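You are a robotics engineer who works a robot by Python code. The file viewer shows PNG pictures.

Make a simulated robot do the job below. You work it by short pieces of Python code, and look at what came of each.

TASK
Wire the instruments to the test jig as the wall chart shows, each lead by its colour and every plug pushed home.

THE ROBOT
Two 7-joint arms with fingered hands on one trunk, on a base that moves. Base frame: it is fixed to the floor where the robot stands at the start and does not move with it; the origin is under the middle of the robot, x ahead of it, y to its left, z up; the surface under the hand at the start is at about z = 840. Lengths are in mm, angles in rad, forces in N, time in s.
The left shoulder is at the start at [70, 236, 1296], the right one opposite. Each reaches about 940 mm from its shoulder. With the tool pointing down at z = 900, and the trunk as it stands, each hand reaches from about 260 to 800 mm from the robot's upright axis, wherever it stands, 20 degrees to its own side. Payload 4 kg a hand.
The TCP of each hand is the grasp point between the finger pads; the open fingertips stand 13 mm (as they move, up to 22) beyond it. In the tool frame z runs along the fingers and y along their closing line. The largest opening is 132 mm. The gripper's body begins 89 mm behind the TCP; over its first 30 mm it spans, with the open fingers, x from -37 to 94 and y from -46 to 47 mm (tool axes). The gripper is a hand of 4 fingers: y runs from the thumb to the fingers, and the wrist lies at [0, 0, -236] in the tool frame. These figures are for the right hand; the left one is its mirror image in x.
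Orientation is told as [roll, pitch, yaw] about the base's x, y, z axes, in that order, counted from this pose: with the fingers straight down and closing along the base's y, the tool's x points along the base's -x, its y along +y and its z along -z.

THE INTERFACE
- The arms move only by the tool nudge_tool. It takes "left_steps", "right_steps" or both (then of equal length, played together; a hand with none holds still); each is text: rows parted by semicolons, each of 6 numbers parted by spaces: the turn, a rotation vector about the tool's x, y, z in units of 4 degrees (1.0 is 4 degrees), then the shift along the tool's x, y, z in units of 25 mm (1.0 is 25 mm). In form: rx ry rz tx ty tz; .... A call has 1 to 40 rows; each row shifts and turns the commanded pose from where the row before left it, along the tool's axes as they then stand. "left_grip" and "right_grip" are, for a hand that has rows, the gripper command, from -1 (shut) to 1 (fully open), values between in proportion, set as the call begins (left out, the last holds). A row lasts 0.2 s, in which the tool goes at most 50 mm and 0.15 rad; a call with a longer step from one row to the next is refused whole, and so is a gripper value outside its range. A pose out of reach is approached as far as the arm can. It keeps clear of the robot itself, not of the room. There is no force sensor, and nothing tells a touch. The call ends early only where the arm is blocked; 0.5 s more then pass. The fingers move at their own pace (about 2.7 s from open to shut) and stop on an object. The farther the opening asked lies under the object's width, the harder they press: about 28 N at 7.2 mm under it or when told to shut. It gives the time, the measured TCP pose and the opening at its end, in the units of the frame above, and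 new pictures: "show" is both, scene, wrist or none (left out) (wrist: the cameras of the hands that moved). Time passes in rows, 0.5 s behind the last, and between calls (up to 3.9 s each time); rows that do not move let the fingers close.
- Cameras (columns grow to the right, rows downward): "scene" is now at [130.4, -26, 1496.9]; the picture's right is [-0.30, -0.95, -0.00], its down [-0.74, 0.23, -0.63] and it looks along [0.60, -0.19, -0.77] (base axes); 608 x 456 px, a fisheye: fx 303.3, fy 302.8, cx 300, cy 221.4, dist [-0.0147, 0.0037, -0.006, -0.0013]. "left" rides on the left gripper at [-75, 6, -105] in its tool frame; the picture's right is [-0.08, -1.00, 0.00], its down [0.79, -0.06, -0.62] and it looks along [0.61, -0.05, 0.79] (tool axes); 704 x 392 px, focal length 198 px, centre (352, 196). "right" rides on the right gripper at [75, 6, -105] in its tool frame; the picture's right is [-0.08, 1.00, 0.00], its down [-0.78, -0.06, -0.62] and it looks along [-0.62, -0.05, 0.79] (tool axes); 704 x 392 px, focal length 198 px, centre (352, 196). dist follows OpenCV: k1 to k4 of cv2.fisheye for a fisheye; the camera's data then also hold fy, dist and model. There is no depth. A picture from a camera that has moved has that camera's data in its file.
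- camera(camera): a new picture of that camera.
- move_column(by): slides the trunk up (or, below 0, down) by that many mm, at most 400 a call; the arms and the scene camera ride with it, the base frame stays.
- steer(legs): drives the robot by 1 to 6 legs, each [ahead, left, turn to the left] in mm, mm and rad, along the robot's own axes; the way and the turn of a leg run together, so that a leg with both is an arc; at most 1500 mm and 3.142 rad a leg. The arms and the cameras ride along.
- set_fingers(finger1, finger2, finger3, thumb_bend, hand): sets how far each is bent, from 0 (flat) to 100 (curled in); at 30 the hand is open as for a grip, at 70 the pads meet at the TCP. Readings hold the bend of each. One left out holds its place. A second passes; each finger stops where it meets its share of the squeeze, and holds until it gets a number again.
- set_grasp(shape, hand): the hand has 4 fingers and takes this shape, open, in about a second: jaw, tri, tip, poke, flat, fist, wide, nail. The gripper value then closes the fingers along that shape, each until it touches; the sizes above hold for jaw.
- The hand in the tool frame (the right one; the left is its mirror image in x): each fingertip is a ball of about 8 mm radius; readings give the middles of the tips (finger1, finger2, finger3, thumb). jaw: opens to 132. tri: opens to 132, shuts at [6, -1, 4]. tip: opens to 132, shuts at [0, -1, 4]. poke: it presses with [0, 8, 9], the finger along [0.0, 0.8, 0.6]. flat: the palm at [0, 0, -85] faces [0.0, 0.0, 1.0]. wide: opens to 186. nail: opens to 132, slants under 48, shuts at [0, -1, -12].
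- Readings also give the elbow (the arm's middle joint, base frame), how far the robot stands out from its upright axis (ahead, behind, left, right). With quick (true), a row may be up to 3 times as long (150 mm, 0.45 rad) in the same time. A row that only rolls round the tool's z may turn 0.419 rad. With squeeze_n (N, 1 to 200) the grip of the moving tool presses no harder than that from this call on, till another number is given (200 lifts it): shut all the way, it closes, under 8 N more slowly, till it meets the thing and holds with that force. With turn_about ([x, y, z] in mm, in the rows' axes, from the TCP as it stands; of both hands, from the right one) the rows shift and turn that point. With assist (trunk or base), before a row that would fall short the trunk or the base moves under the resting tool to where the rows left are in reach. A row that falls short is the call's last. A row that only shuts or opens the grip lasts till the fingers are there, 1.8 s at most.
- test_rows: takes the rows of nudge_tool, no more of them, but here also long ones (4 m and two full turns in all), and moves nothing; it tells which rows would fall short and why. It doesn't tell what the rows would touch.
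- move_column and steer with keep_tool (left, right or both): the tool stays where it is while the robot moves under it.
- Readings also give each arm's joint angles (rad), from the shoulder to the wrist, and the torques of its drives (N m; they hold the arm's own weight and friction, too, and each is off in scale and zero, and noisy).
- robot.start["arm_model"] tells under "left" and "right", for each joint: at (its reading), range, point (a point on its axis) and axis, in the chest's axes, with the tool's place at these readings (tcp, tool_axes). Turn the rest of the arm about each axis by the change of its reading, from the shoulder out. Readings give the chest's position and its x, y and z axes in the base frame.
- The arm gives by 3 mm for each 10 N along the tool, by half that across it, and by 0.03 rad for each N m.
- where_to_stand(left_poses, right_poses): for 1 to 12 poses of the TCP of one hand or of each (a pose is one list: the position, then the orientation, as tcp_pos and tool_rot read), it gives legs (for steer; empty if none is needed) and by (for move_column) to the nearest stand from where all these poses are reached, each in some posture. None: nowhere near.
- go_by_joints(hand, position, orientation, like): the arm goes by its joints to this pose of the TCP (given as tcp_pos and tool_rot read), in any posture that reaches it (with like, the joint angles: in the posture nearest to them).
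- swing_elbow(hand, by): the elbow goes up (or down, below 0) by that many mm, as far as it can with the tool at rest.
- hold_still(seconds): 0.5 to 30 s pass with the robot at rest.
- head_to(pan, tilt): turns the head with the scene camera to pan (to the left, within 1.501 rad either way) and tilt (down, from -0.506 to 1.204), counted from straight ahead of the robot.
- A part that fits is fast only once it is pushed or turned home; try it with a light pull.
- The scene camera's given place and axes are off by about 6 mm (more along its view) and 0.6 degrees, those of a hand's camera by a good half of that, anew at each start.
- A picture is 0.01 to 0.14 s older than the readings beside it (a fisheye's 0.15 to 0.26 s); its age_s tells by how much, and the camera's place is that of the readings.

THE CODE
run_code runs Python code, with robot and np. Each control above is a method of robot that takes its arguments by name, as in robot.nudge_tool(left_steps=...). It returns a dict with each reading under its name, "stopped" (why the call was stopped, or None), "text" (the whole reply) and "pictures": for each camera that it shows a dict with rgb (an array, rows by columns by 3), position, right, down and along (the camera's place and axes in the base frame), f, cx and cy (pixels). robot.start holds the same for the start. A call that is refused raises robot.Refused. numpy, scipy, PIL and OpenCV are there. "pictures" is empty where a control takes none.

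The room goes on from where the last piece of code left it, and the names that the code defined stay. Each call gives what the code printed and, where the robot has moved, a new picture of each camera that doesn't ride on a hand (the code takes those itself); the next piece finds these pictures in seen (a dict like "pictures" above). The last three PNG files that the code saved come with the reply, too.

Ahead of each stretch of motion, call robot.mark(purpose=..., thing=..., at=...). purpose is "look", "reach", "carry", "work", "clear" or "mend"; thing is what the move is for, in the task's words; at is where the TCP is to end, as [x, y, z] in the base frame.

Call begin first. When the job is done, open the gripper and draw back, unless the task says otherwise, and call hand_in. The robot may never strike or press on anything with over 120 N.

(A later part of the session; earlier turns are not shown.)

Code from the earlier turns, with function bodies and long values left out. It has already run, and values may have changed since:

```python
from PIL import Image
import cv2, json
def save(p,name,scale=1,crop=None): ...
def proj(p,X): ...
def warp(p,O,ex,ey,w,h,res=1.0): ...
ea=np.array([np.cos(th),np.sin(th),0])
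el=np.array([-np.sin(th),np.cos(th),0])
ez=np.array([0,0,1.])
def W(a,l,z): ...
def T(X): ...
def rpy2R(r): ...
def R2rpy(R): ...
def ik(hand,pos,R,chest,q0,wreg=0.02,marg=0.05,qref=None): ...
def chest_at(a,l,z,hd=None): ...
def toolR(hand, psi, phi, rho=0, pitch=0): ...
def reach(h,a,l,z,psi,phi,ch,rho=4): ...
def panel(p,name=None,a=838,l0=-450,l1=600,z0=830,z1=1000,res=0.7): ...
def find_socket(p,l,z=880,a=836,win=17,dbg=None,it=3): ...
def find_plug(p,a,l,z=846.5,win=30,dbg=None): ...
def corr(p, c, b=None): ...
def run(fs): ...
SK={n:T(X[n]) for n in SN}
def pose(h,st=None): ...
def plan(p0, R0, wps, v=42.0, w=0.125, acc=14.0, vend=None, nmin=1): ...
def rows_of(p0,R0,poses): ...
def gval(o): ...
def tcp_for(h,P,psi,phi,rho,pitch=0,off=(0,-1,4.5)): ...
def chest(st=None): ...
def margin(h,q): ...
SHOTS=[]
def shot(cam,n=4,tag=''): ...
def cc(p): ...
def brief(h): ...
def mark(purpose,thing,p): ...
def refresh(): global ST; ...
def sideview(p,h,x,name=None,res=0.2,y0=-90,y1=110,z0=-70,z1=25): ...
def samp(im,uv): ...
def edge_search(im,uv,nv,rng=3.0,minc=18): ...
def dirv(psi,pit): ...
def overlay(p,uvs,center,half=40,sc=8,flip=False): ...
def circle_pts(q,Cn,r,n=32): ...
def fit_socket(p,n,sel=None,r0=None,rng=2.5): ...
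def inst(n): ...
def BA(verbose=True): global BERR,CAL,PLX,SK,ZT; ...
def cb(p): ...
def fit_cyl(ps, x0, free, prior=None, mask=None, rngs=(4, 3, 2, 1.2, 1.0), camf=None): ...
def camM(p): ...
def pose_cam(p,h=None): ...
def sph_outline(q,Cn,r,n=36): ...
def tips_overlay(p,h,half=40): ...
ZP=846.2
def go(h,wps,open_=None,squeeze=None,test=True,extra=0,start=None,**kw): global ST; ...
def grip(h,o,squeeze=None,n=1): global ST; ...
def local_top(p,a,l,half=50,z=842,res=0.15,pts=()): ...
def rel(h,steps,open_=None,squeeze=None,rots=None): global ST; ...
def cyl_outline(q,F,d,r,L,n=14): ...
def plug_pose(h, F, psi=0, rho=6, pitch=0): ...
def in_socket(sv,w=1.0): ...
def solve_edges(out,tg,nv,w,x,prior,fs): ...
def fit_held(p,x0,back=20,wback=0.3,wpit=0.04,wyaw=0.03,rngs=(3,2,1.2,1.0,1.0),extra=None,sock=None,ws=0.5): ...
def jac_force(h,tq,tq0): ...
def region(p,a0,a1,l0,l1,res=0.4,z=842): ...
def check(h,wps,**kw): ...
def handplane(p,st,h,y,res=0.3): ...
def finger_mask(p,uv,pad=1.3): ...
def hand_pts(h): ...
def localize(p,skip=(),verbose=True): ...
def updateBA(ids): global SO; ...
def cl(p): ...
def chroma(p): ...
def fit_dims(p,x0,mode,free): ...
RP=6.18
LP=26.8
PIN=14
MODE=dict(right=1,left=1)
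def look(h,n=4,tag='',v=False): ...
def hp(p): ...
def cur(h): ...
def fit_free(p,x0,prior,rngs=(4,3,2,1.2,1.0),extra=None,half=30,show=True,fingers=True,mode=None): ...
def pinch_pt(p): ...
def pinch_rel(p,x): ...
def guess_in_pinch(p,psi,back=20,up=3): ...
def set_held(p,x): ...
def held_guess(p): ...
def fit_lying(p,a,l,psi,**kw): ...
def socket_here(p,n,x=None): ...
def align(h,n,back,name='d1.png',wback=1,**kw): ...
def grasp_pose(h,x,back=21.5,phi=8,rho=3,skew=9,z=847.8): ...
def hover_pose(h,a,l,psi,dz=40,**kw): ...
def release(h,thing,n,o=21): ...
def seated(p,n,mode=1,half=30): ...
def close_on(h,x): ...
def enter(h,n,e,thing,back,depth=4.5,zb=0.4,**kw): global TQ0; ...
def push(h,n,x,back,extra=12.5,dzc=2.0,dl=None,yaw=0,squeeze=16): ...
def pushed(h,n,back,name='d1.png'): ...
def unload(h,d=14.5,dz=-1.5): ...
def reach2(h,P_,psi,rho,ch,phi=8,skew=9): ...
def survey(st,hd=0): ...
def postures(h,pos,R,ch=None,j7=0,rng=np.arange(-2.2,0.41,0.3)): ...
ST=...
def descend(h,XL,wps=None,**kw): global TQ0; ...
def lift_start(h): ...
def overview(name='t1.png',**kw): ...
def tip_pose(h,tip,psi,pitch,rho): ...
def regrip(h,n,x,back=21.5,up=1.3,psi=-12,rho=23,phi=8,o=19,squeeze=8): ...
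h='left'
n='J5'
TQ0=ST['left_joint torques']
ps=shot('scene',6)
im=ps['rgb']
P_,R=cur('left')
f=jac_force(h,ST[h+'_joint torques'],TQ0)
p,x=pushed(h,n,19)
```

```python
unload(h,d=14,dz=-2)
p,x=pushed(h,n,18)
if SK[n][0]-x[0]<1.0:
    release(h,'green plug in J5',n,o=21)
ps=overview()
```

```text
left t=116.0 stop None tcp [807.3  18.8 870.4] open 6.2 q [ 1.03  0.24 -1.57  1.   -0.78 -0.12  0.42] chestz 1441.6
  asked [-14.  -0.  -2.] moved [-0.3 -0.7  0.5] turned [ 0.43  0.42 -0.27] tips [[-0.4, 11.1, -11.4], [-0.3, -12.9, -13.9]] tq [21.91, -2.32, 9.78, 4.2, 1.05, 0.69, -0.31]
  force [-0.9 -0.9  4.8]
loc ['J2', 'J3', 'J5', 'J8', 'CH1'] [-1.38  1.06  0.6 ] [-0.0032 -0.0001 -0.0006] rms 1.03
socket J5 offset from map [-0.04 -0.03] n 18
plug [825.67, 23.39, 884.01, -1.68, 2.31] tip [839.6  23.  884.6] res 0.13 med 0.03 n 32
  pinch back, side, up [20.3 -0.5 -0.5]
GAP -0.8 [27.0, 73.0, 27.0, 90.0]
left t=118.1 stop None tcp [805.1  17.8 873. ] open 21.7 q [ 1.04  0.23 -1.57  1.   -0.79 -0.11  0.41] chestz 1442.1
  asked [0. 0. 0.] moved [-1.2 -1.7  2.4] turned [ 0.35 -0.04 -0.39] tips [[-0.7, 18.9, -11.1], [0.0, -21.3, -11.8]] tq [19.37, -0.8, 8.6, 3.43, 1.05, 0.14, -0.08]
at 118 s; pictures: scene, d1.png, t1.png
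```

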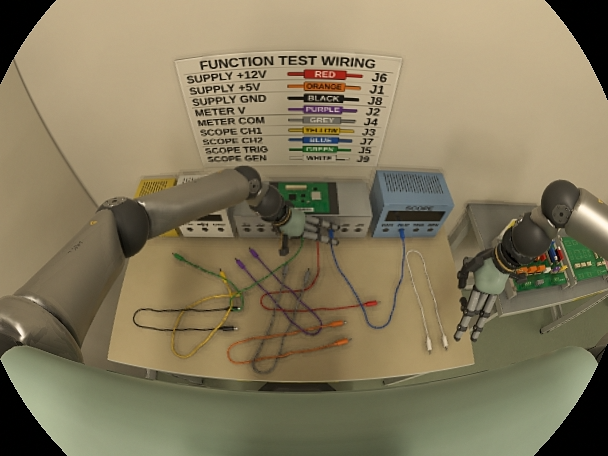

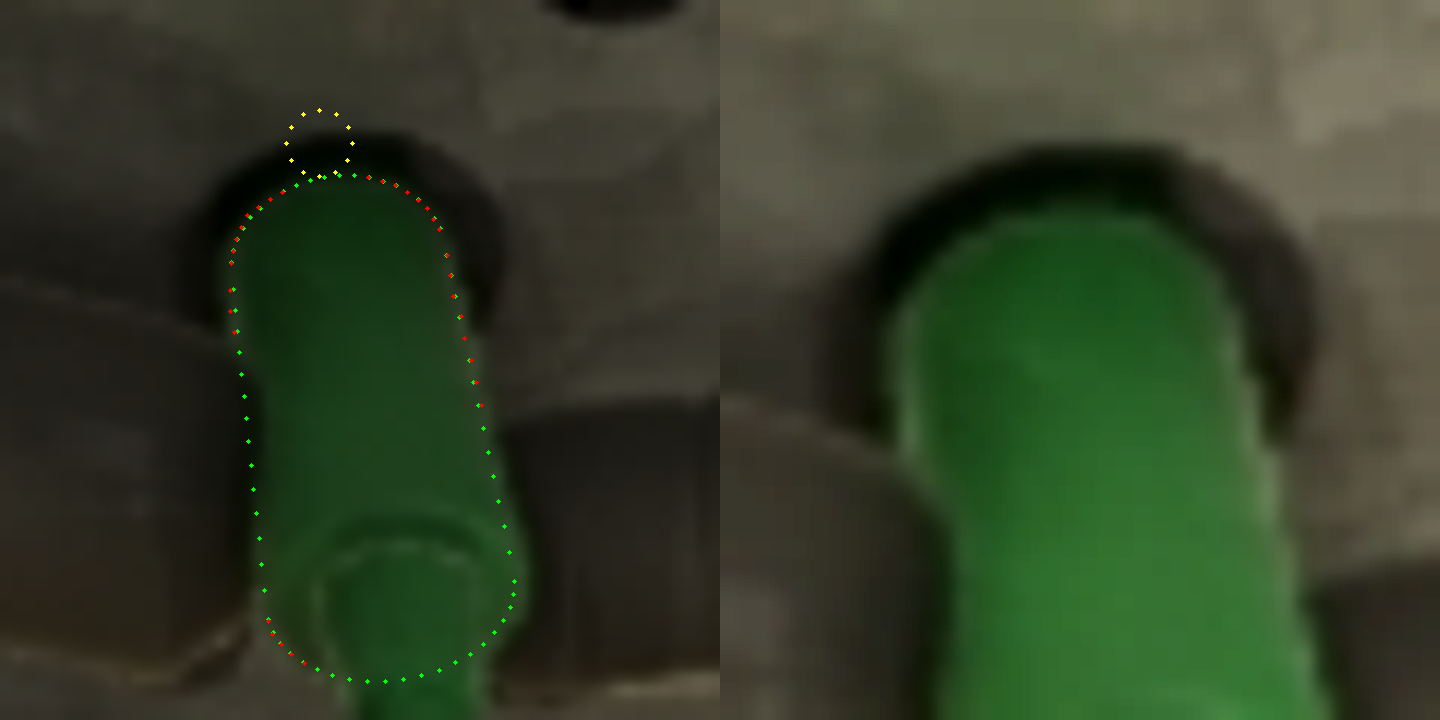

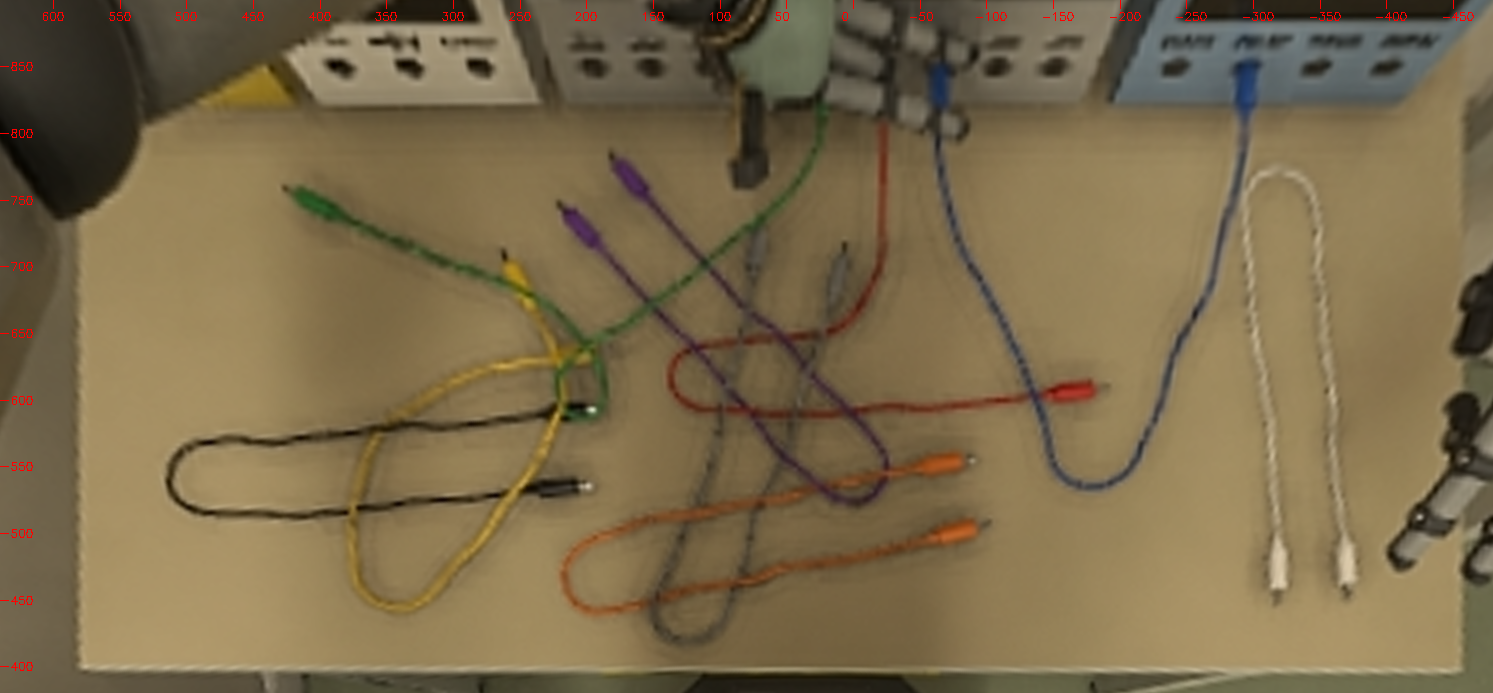

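```python
ps=shot('scene',16)
A=local_top(ps,680,40,half=90,res=0.25);B=local_top(ps,630,220,half=90,res=0.25)
Image.fromarray(np.hstack([A,B])).save('t1.png')
p=look('left',v=True);save(p,'l1.png',2)
print(ST['left_fingertips'],ST['left_bend'],ST['right_fingertips'],ST['right_bend'])
```

```text
loc ['J2', 'J3', 'J8', 'J9', 'GEN'] [-0.2   2.42 -0.24] [-0.0053 -0.0005 -0.0031] rms 0.31
[[-23.5, 101.6, -12.2], [-0.7, 18.9, -11.1], [22.9, 100.4, -10.3], [0.0, -21.3, -11.8]] [2.0, 69.0, 3.0, 52.0] [[22.6, 99.9, -11.0], [0.1, 17.4, -10.5], [-22.9, 103.7, -12.2], [-0.1, -19.4, -11.8]] [2.0, 70.0, 1.0, 53.0]
at 118 s; pictures: t1.png, l1.png
```

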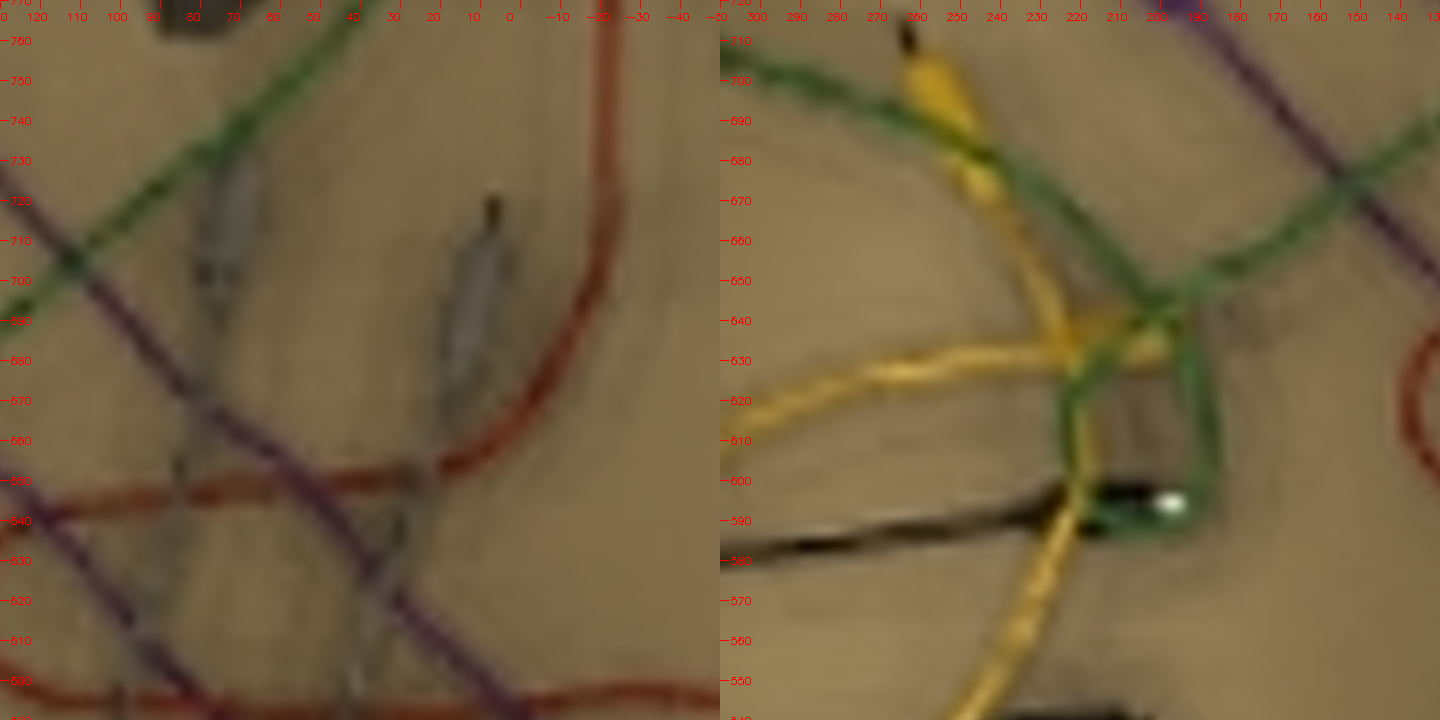

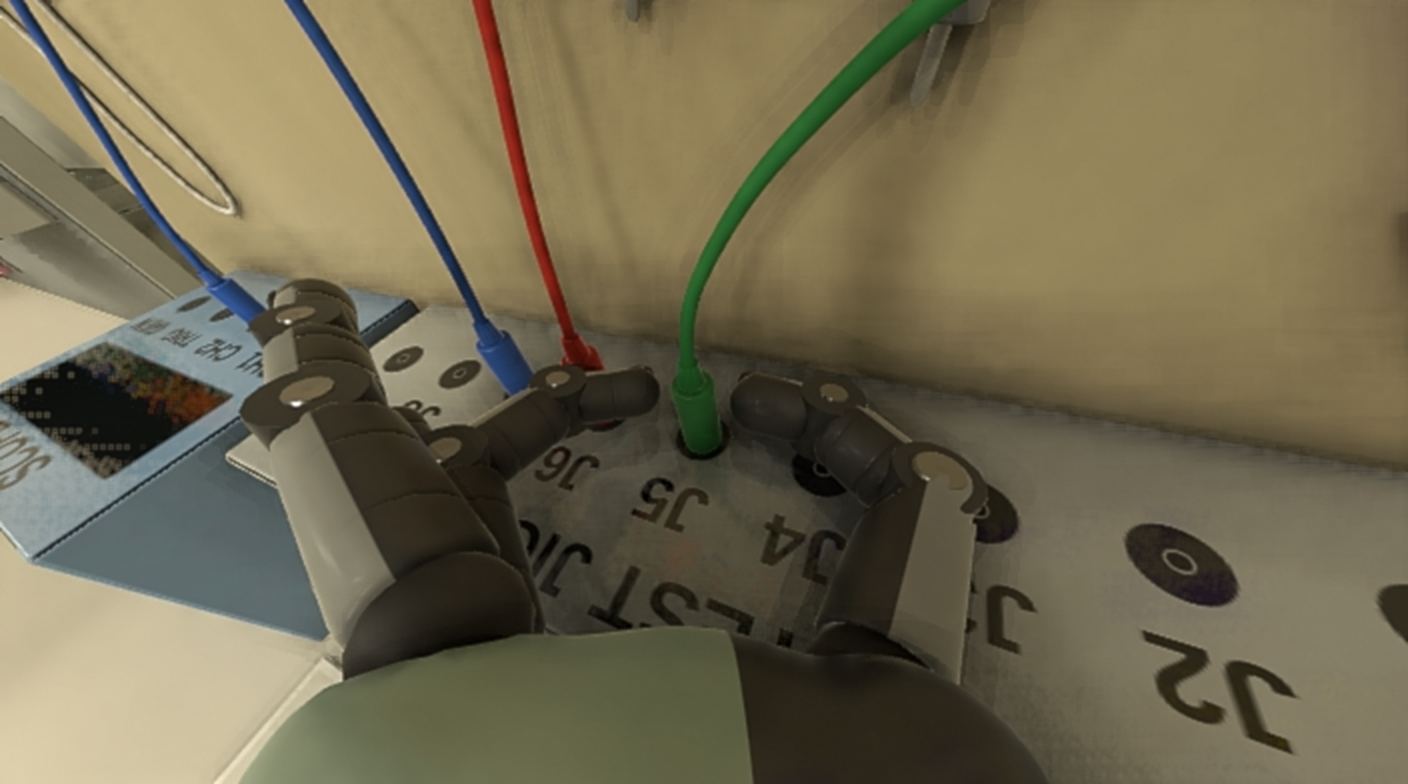

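```python
h='left';MODE[h]=0
GK=dict(phi=11,rho=4,skew=10)
P_,R=cur(h);H=hover_pose(h,696,11,-14,dz=40,**GK)
wps=[(P_+W(-14,4,26),R),(H[0]+W(25,0,18),H[1]),H]
check(h,wps)
mark('reach','grey plug',H[0]-40*ez)
go(h,wps,open_=21,v=35,acc=14)
p=look(h,v=True);XL,t=fit_lying(p,696,11,-14)
save(p,'l1.png',2);Image.fromarray(t).save('d1.png')
```

```text
clearance panel 4.3 (0, 14) of 7 bench 29.4
left t=120.0 stop None tcp [691.   10.7 875. ] open 21.7 q [ 1.08  0.21 -1.72  1.39 -1.01 -0.49  0.64] chestz 1444.5
  rows 7 err [ 1.2 -1.2 -1.3] [ 0.0021 -0.0017  0.    ] tips [[-0.7, 18.9, -11.1], [0.0, -21.3, -11.8]]
loc ['J1', 'J2', 'J3', 'J8', 'J9'] [-0.8   1.89  0.57] [-0.0034 -0.0008 -0.0013] rms 0.56
plug [707.43, 7.82, 846.2, -14.1, -0.0] tip [721.    4.4 846.2] res 0.66 med 0.23 n 53
at 120 s; pictures: scene, l1.png, d1.png
```

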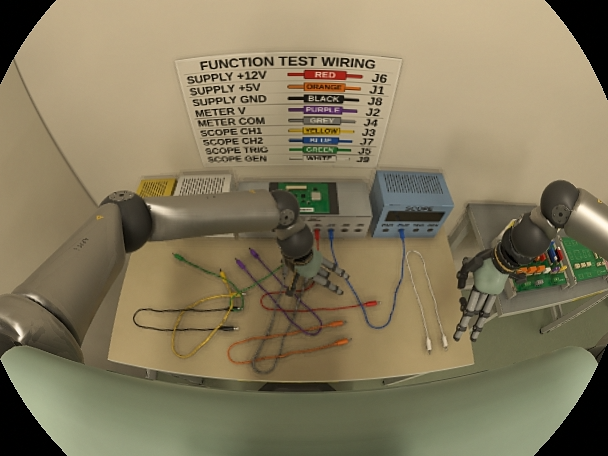

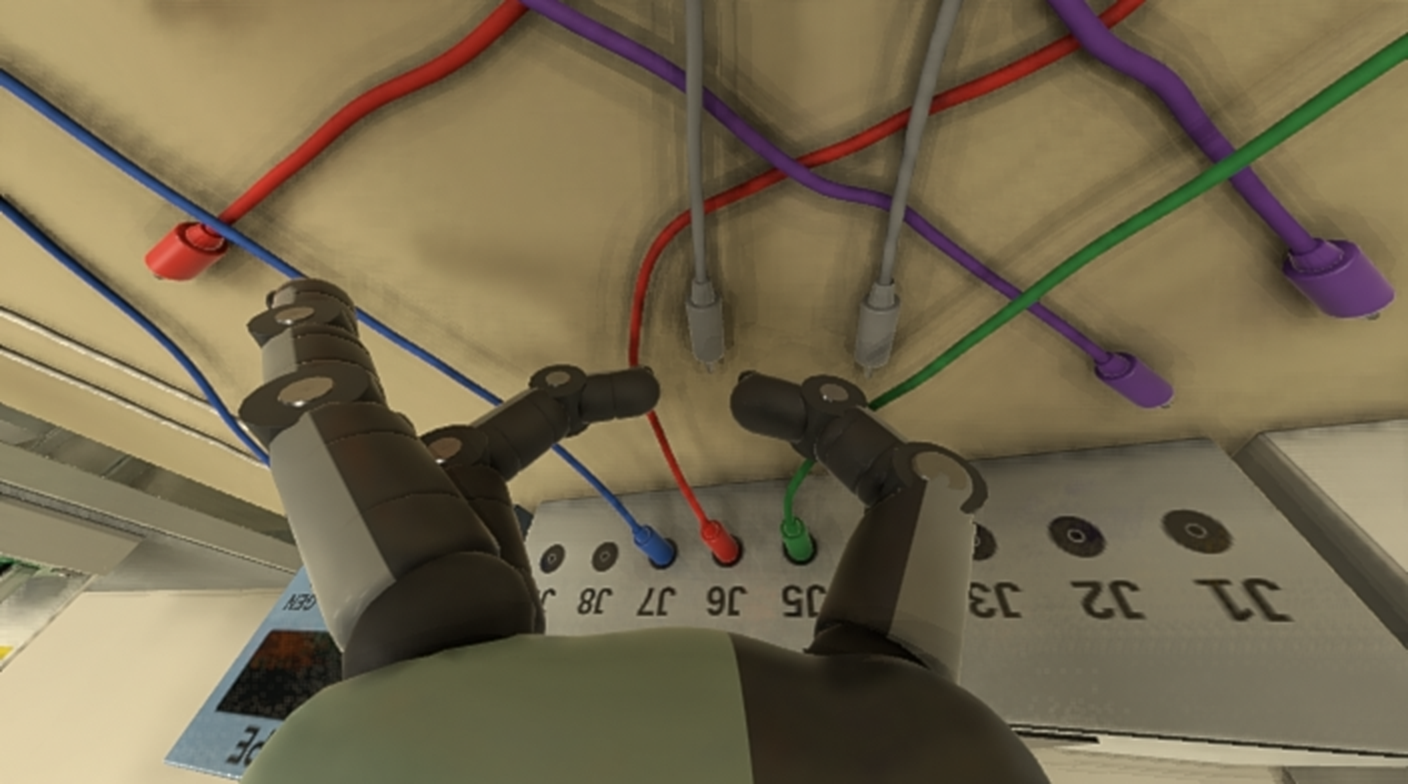

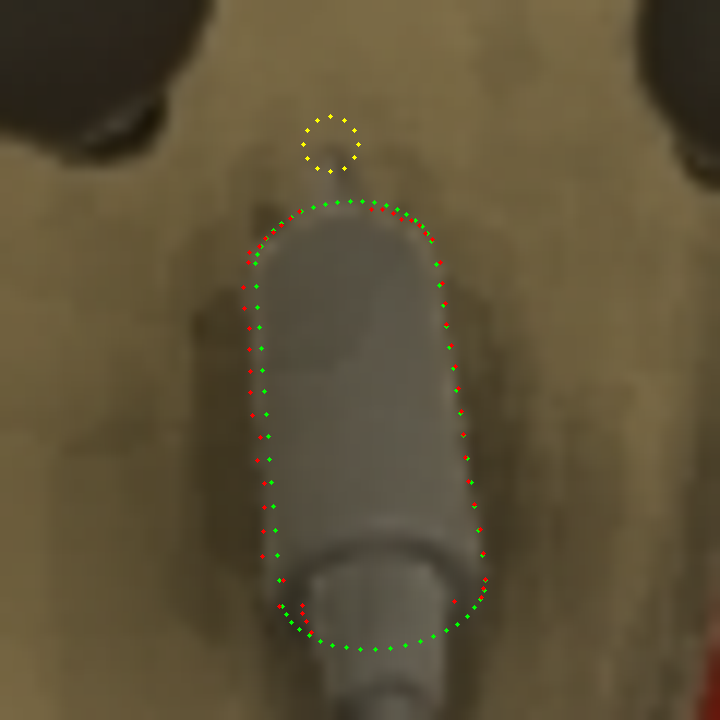

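```python
MODE[h]=1
XL,t=fit_lying(p,696,11,-14);Image.fromarray(t).save('d1.png')
```

```text
plug [706.5, 8.34, 846.2, -14.81, 0.0] tip [720.    4.8 846.2] res 0.12 med 0.07 n 25
at 120 s; pictures: d1.png
```

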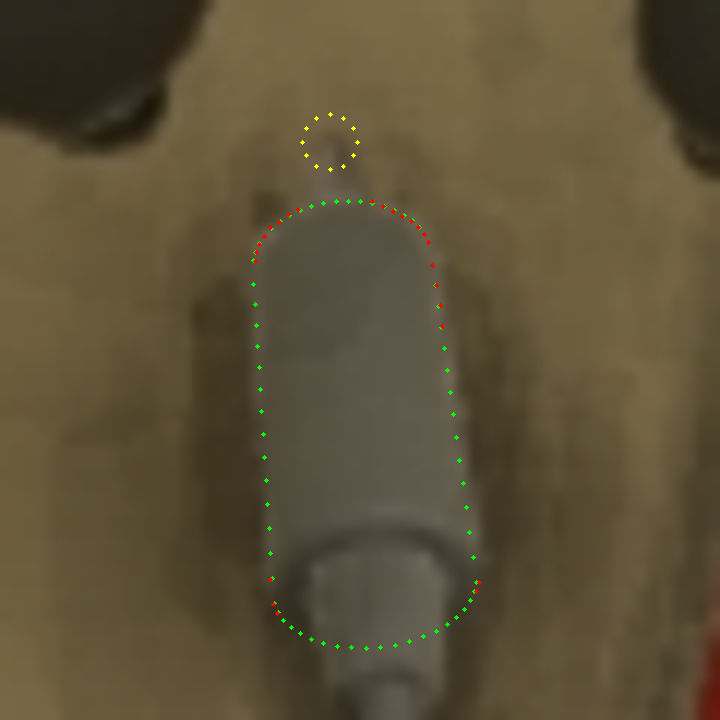

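```python
def local_top2(p,a,l,half=50,z=842,res=0.15,pts=()):
    q=cl(p) if p['cam']!='scene' else cc(p)
    im=warp(q,W(a+half,l+half,z),-el,-ea,2*half,2*half,res).copy()
    for k in range(-int(half//10)*10,int(half)+1,10):
        c=int((half-k)/res);cv2.line(im,(c,0),(c,8),(255,0,0),1);cv2.putText(im,'%d'%(l+k),(c-14,20),0,.35,(255,0,0),1)
        cv2.line(im,(0,c),(8,c),(255,0,0),1);cv2.putText(im,'%d'%(a+k),(10,c+4),0,.35,(255,0,0),1)
    for (pa_,pl_,rr) in pts: cv2.circle(im,(int((l+half-pl_)/res),int((a+half-pa_)/res)),int(rr/res),(0,255,0),1)
    return im
def foot(h,G):
    out=[]
    for i,(c,r) in enumerate(hand_pts(h)):
        v=T(G[0]+G[1]@c)
        if v[2]-r<856 and r>0: out.append((v[0],v[1],r));print(i,np.round(v,1),'under %.1f'%(v[2]-r-840))
    return out
G=grasp_pose(h,XL,**GK);pts=foot(h,G)
A=local_top2(p,690,0,half=60,res=0.17,pts=pts);B=local_top2(ps,690,0,half=60,res=0.17,pts=pts)
Image.fromarray(np.hstack([A,B])).save('t1.png')
```

```text
0 [620.8 -68.8 850.2] under 1.7
1 [676.   -3.2 847.7] under -0.8
2 [661.5 -88.3 860. ] under 11.5
3 [693.4  33.  845.7] under -2.8
6 [623.4 -58.5 862.2] under 12.2
13 [702.3  53.2 846.2] under -3.8
15 [666.1 -22.4 854.2] under 5.7
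at 120 s; pictures: t1.png
```

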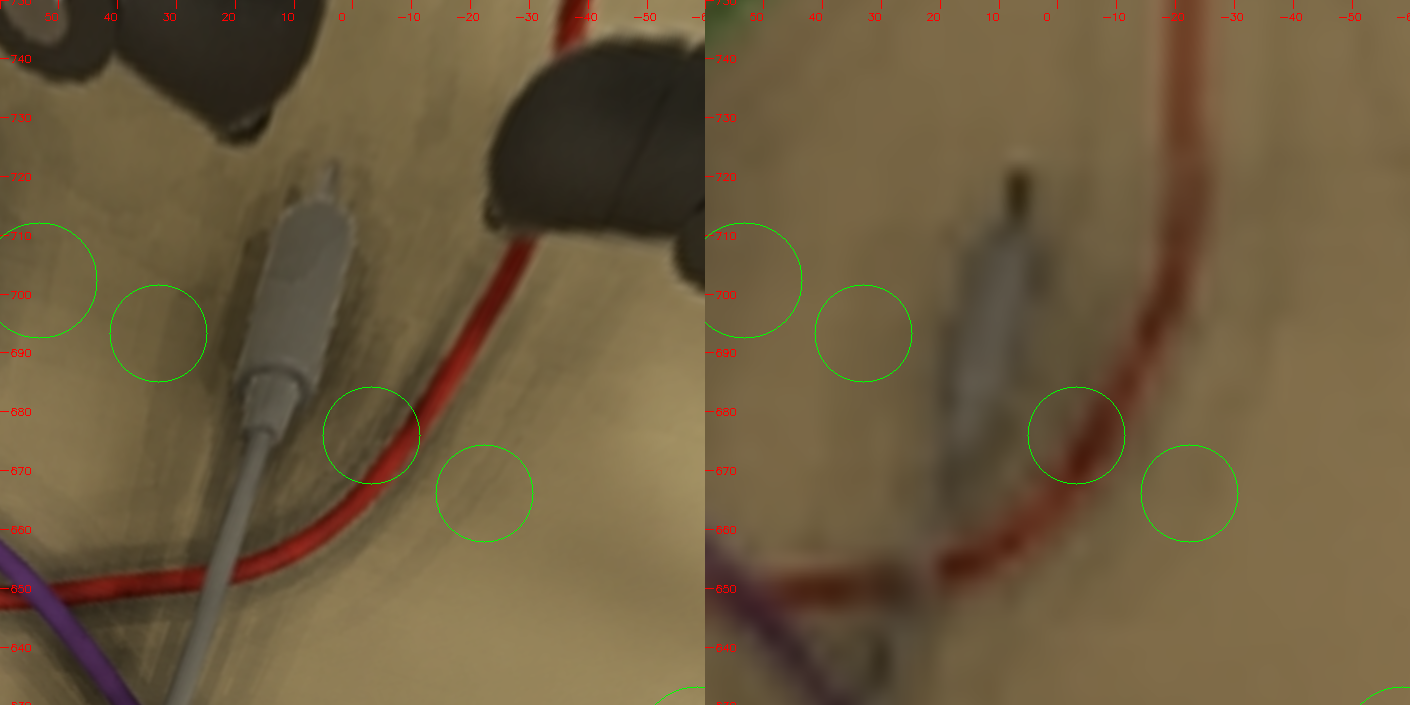

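```python
lf=W(0.255,0.967,0)
G=grasp_pose(h,XL,back=21,**GK)
wps=[(G[0]+1.3*lf+16*ez,G[1]),(G[0]+1.5*lf+4*ez,G[1]),(G[0]+7*lf,G[1])]
check(h,wps);TQ0=ST[h+'_joint torques']
mark('reach','grey plug',wps[-1][0])
go(h,wps,open_=18,v=9,acc=5)
print('  force',jac_force(h,ST[h+'_joint torques'],TQ0)[0])
p=look(h,v=True);c=T(W(*XL[:3])-LP/2*dirv(XL[3],0)+4*lf)
x,t=fit_lying(p,c[0],c[1],XL[3]);print('  pinch',np.round(pinch_rel(p,x),1))
save(p,'l1.png',2);Image.fromarray(t).save('d1.png')
```

```text
clearance panel 103.7 (2, 14) of 3 bench -3.8
left t=121.6 stop None tcp [689.8  18.2 836.9] open 17.7 q [ 1.03  0.2  -1.76  1.3  -0.92 -0.48  0.53] chestz 1443.5
  rows 6 err [-1.4 -1.   1.9] [ 0.0034  0.0008 -0.0044] tips [[0.0, 17.1, -10.7], [0.1, -16.8, -13.5]]
  force [-0.4  1.5 -3.1]
loc ['J1', 'J2', 'J3', 'J8', 'TRIG', 'GEN'] [ 0.99  1.69 -0.42] [-0.0034  0.0002 -0.0015] rms 0.63
plug [707.54, 12.24, 846.2, -10.99, -0.0] tip [721.3   9.6 846.2] res 0.07 med 0.03 n 16
  pinch [21.6 -3.3  4.1]
at 122 s; pictures: scene, l1.png, d1.png
```

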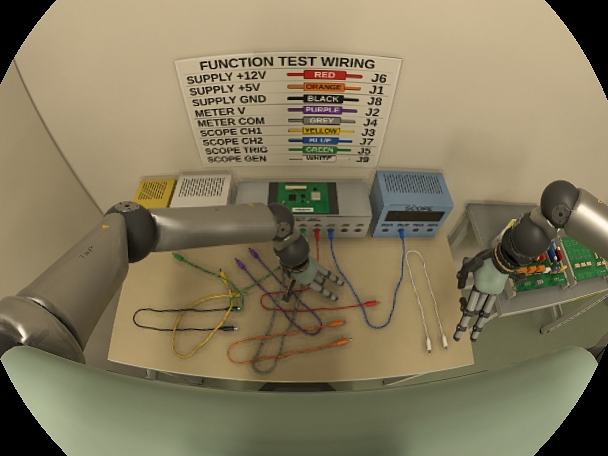

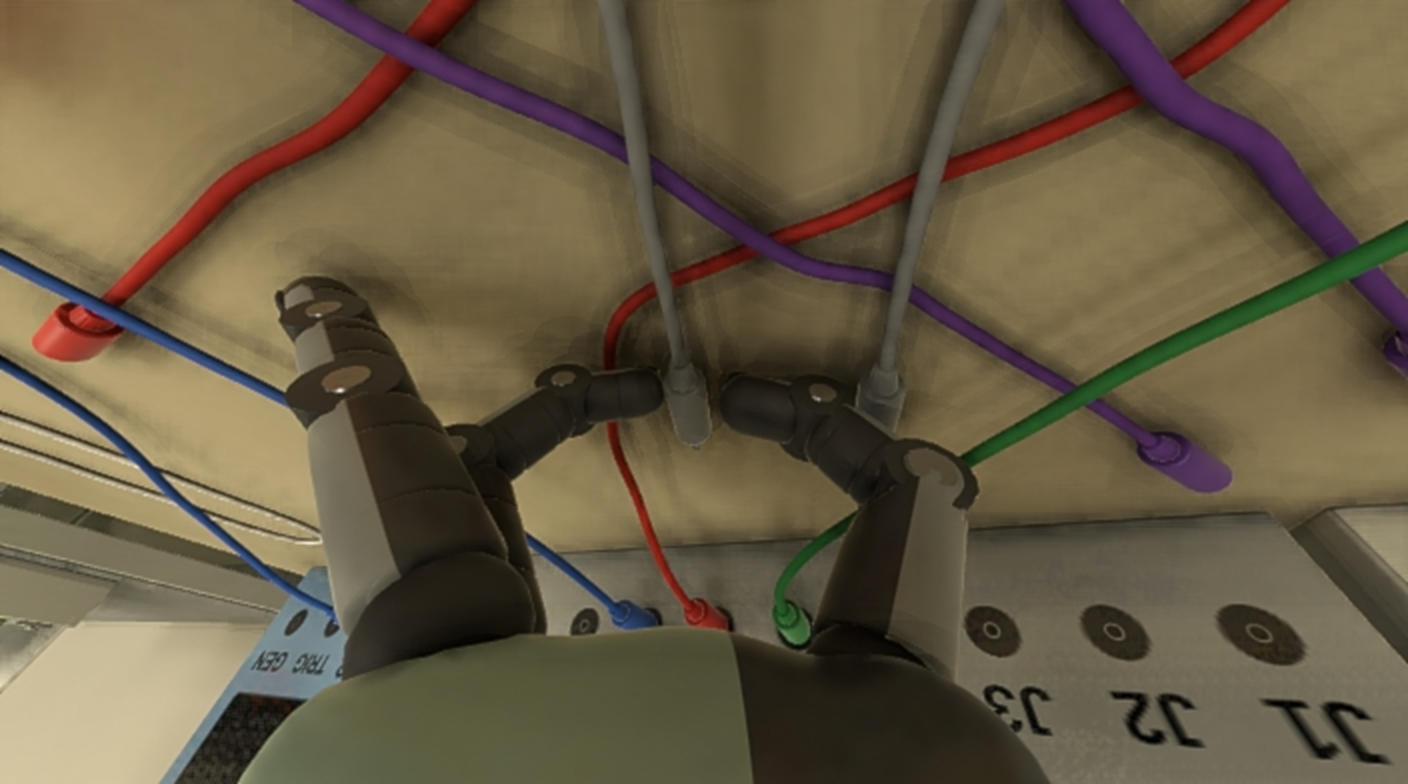

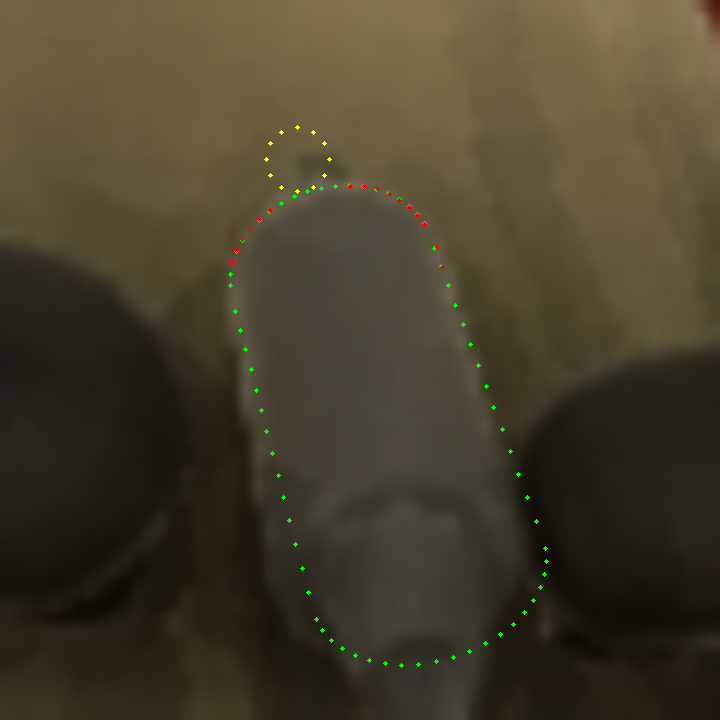

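```python
MODE[h]=0
x[3]=-15
p,x,t,BACK=close_on(h,x)
Image.fromarray(t).save('d1.png')
```

```text
left t=123.3 stop None tcp [688.4  17.6 838.6] open 9.6 q [ 1.03  0.2  -1.76  1.3  -0.91 -0.47  0.53] chestz 1443.4
  asked [0. 0. 0.] moved [ 1.4 -1.8  0.9] turned [-0.05  0.28  0.07] tips [[-0.2, 12.8, -10.9], [-0.1, -14.9, -13.2]] tq [15.05, 0.02, 7.22, 2.55, 0.24, -0.38, -0.19]
plug [706.92, 15.58, 846.2, -10.19, 1.65] tip [720.7  13.1 846.6] res 0.51 med 0.24 n 32
  pinch [20.  -1.2  4.9] [[-0.2, 12.8, -10.9], [-0.1, -14.9, -13.2]] [8.0, 73.0, 19.0, 90.0]
at 123 s; pictures: scene, d1.png
```

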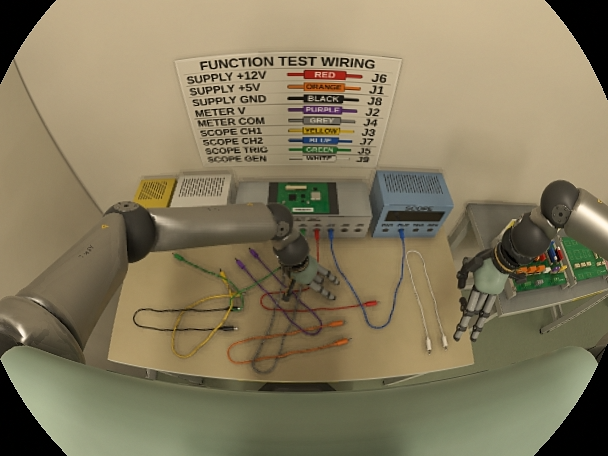

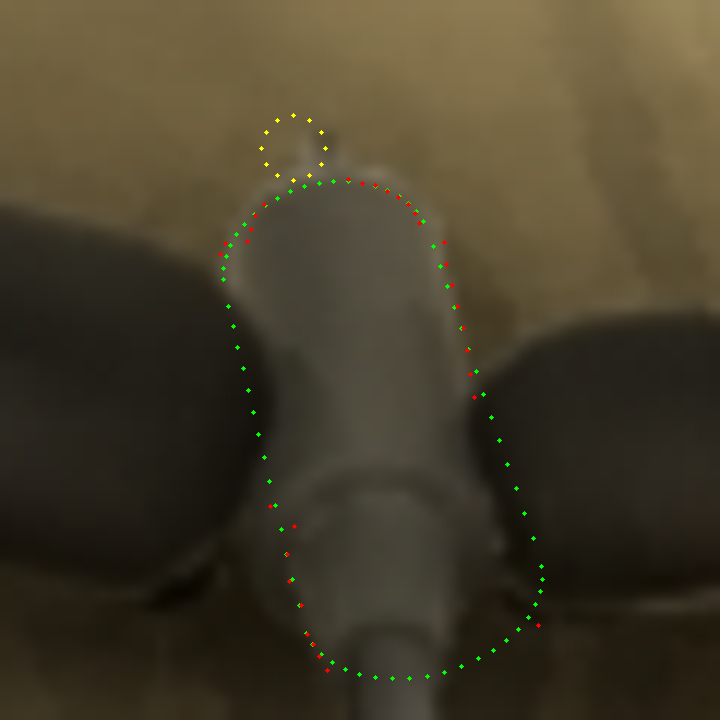

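```python
def rim_pts(q,x,k=LP,r=RP,n=24):
    d=dirv(x[3],x[4]);u=np.cross(ez,d);u/=np.linalg.norm(u);v=np.cross(d,u);c=W(*x[:3])-k*d
    return np.array([proj(q,c+r*(np.cos(a)*u+np.sin(a)*v)) for a in np.linspace(0,2*np.pi,n,endpoint=False)])
def show_plug(p,x,gain=1.9,half=30):
    q=cl(p);d=dirv(x[3],x[4]);p2=dict(p);p2['rgb']=np.clip(p['rgb'].astype(float)*gain,0,255).astype(np.uint8)
    return overlay(p2,[(cyl_outline(q,W(*x[:3]),d,RP,LP)[0],(0,255,0)),(rim_pts(q,x),(0,255,255)),(rim_pts(q,x,LP+9,2.0,10),(255,0,255)),(sph_outline(q,W(*x[:3])+d*(PIN-2),2.0,12),(255,255,0))],proj(q,W(*x[:3])-8*d),half,int(360/half),True)
def chroma(p):
    y=cv2.cvtColor(p['rgb'].astype(np.float32),cv2.COLOR_RGB2YCrCb).astype(float);y[...,0]*=LUM;return y*CG
LUM=0;CG=4
MODE[h]=1
x1,t=fit_free(p,[707,14,846.2,-15,0],lambda y:np.array([(y[2]-ZP)*10,(y[4]-1)*0.15,pinch_rel(p,y)[1]*1.0]),rngs=(3,2,1.2,1));print(pinch_rel(p,x1))
Image.fromarray(np.hstack([t,show_plug(p,x1)])).save('d1.png')
```

```text
plug [707.94, 14.8, 846.2, -15.16, 0.78] tip [721.5  11.1 846.4] res 0.09 med 0.07 n 22
[ 2.13032818e+01 -1.89995045e-02  4.47076918e+00]
at 123 s; pictures: d1.png
```

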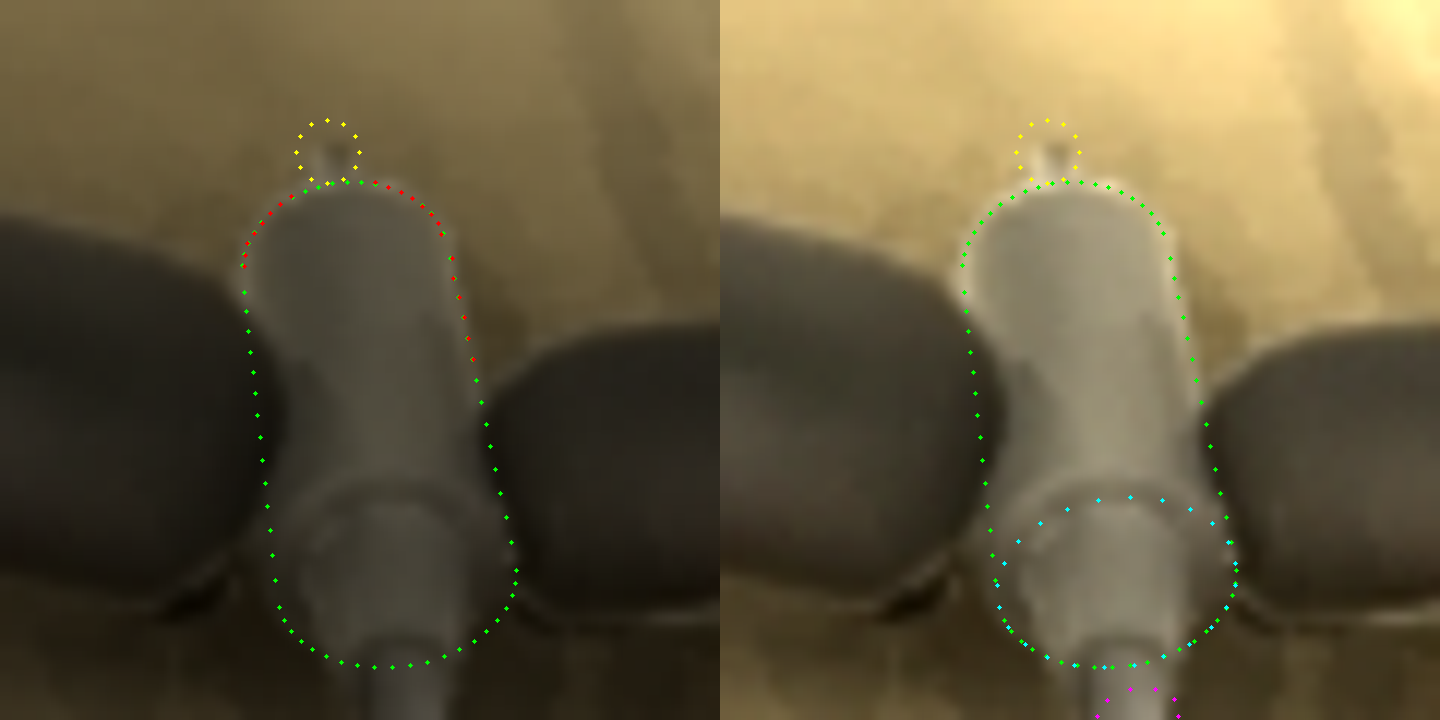

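```python
def rim_arc(q,x):
    d=dirv(x[3],x[4]);Cn=W(*x[:3])-LP*d;c=q['position']-Cn;cp=c-(c@d)*d;e1=cp/np.linalg.norm(cp);e2=np.cross(d,e1)
    b=np.linspace(-0.6,0.6,7);pts=Cn+RP*(np.cos(b)[:,None]*e1+np.sin(b)[:,None]*e2)
    uv=proj(q,pts);nv=proj(q,pts-0.1*d)-uv;nv/=np.linalg.norm(nv,axis=1,keepdims=True);return uv,nv
def rim_meas(p,x,rng=3.5):
    q=cl(p);uv,nv=rim_arc(q,x);t=np.arange(-rng-1,rng+1.01,0.125)
    pr=samp(p['rgb'].astype(float),uv[:,None,:]+t[None,:,None]*nv[:,None,:]).sum(2).mean(0)
    g=pr[:-12]-pr[12:];tc=t[6:-6];k=np.argmax(g*np.exp(-(tc/(rng*1.5))**2))
    return uv+tc[k]*nv,nv,g[k],tc[k]
def fit_held(p,x0,back=20,wback=0.3,wpit=0.04,wyaw=0.03,rngs=(3,2,1.2,1.0,1.0),extra=None,sock=None,ws=0.5,wside=0.0,wrim=1.0,wup=0,up=3.5,wz=0):
    rim=[None];q=cl(p)
    def prior(y):
        pr=pinch_rel(p,y);r=[(pr[0]-back)*wback,(y[4]-x0[4])*wpit,(y[3]-x0[3])*wyaw,pr[1]*wside,(pr[2]-up)*wup,(y[2]-ZP)*wz]
        if rim[0] is not None: r.append(wrim*((rim_arc(q,y)[0]-rim[0][0])*rim[0][1]).sum(1).mean())
        return np.r_[r,in_socket(sock,ws)(y)] if sock is not None else np.array(r)
    x,t=fit_free(p,x0,prior,rngs,extra,half=30,show=not wrim)
    if wrim:
        m=rim_meas(p,x);print('  rim off %.2f px contrast %.0f'%(m[3],m[2]))
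        if m[2]>8: rim[0]=m
        x,t=fit_free(p,x,prior,(1.5,1.0,1.0),extra,half=30)
    print('  pinch back, side, up',np.round(pinch_rel(p,x),1))
    return x,t
x2,t=fit_held(p,x1,back=21,wback=0.0,wside=1,wz=3)
Image.fromarray(np.hstack([t,show_plug(p,x2)])).save('d1.png')
# test on the earlier green pictures
for s in SHOTS[-12:]:
    print(s['id'],s['cam'],s['st'].get('time',None))
```

```text
rim off -0.50 px contrast 28
plug [707.76, 14.88, 846.2, -15.51, -1.84] tip [721.2  11.1 845.7] res 0.14 med 0.05 n 23
  pinch back, side, up [21.3  0.   3.5]
62 left None
63 left None
64 left None
65 scene None
66 left None
67 left None
68 scene None
69 scene None
70 left None
71 left None
72 left None
73 left None
at 123 s; pictures: d1.png
```

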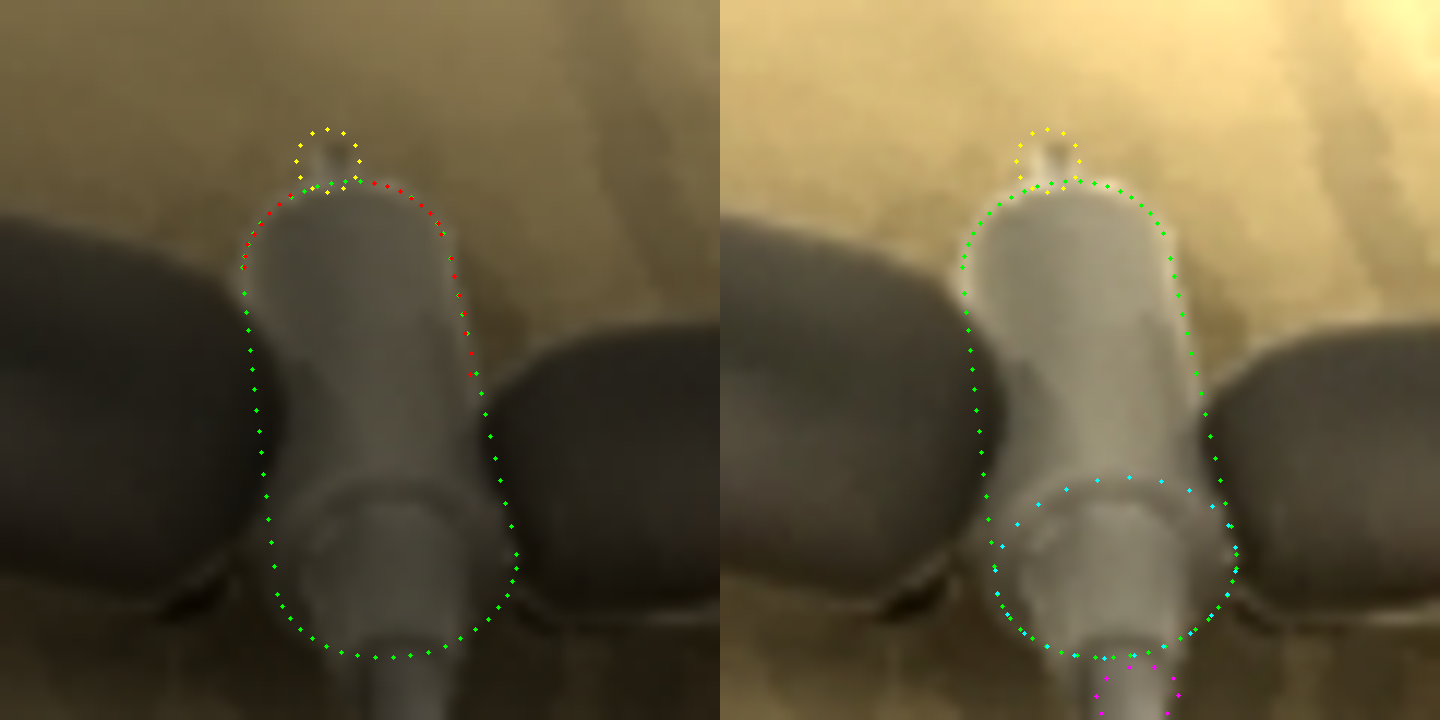

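```python
set_held(p,x2);BACK=21.3;x=x2
CG=2
for i in (63,66,67,70):
    s=SHOTS[i];sv=SK['J5'];g=[815.4,25,882.7,-8,7] if i==63 else [824.5,23.4,884,-2,3]
    print(i);fit_held(s,g,back=20,wback=0,sock=sv,ws=1.0,wrim=0);fit_held(s,g,back=20,wback=0,sock=sv,ws=1.0,wrim=1)
CG=4
```

```text
63
plug [815.28, 24.99, 882.85, -8.59, 6.7] tip [829.   22.9 884.5] res 0.09 med 0.04 n 34
  pinch back, side, up [20.7  0.1  0.2]
  rim off 0.62 px contrast 29
plug [815.76, 24.82, 882.66, -8.1, 8.18] tip [829.5  22.9 884.7] res 0.11 med 0.05 n 34
  pinch back, side, up [21.2  0.2  1. ]
66
plug [824.73, 23.44, 884.03, -2.49, 2.89] tip [838.7  22.8 884.7] res 0.13 med 0.08 n 32
  pinch back, side, up [17.8 -0.8 -1.7]
  rim off 1.00 px contrast 21
plug [824.91, 23.44, 884.02, -1.33, 4.15] tip [838.9  23.1 885. ] res 0.13 med 0.06 n 32
  pinch back, side, up [18.  -0.9 -1.2]
67
plug [825.74, 23.47, 884.05, -1.4, 2.64] tip [839.7  23.1 884.7] res 0.11 med 0.03 n 32
  pinch back, side, up [20.3 -0.5 -0.4]
  rim off 0.50 px contrast 25
plug [825.85, 23.48, 884.05, -0.74, 3.31] tip [839.8  23.3 884.9] res 0.12 med 0.03 n 32
  pinch back, side, up [20.4 -0.6 -0.1]
70
plug [824.86, 23.47, 884.12, -0.43, 0.89] tip [838.9  23.4 884.3] res 0.13 med 0.06 n 54
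  pinch back, side, up [20.6 -0.4  0.1]
  rim off 0.88 px contrast 30
plug [825.19, 23.45, 884.09, 0.48, 2.32] tip [839.2  23.6 884.7] res 0.15 med 0.08 n 54
  pinch back, side, up [20.9 -0.5  0.8]
at 123 s; pictures: none, as the robot has not moved
```

```python
_rm=rim_meas
def rim_meas(p,x,rng=3.5):
    tg,nv,g,t=_rm(p,x,rng);return tg-0.75*nv,nv,g,t-0.75
x,t=fit_held(p,x,back=21,wback=0.0,wside=1,wz=3);set_held(p,x)
n='J4';s=SK[n];P_,R=cur(h)
PRE=plug_pose(h,(s[0]-21,s[1],s[2]),psi=-2,rho=20)
M=plug_pose(h,(735,32,902),psi=-8,rho=12);M2=plug_pose(h,(s[0]-32,s[1]-3,s[2]+9),psi=-3,rho=19)
wps=[(P_+W(2,0,18),R),M,M2,PRE];check(h,wps)
mark('carry','grey plug to J4',PRE[0])
go(h,wps,v=26,acc=8,start=lift_start(h),squeeze=6)
p,x,sv,e=align(h,n,BACK,wside=0.7)
Image.fromarray(np.hstack([np.array(Image.open('d1.png')),show_plug(p,x)])).save('d1.png');save(p,'l1.png',2)
```

```text
rim off -0.75 px contrast 28
plug [707.67, 14.93, 846.2, -15.61, -3.0] tip [721.1  11.2 845.5] res 0.12 med 0.05 n 23
  pinch back, side, up [21.3  0.   3.1]
  clearance panel 6.5 (6, 17) of 7 bench 6.5
left t=125.8 stop None tcp [786.3  61.9 876.6] open 8.7 q [ 1.03  0.4  -1.62  1.26 -0.73 -0.25  0.49] chestz 1445.4
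  rows 9 err [ 1.2 -0.4  0.6] [ 0.0174 -0.0024  0.0042] tips [[-0.2, 12.8, -10.9], [0.5, -15.5, -12.3]]
loc ['J1', 'J3', 'J4', 'CH1', 'GEN'] [-0.73  1.52 -0.04] [-0.0032  0.0001 -0.0014] rms 1.17
  rim off 1.00 px contrast 23
plug [804.53, 65.61, 884.17, 0.22, 2.22] tip [818.5  65.7 884.7] res 0.03 med 0.02 n 5
  pinch back, side, up [21.3 -0.   4.1]
socket J4 offset from map [-0.   -0.01] n 24
tip - socket [-6.3   1.1   0.68] [9.0, 73.0, 14.0, 57.0]
at 126 s; pictures: scene, l1.png
```

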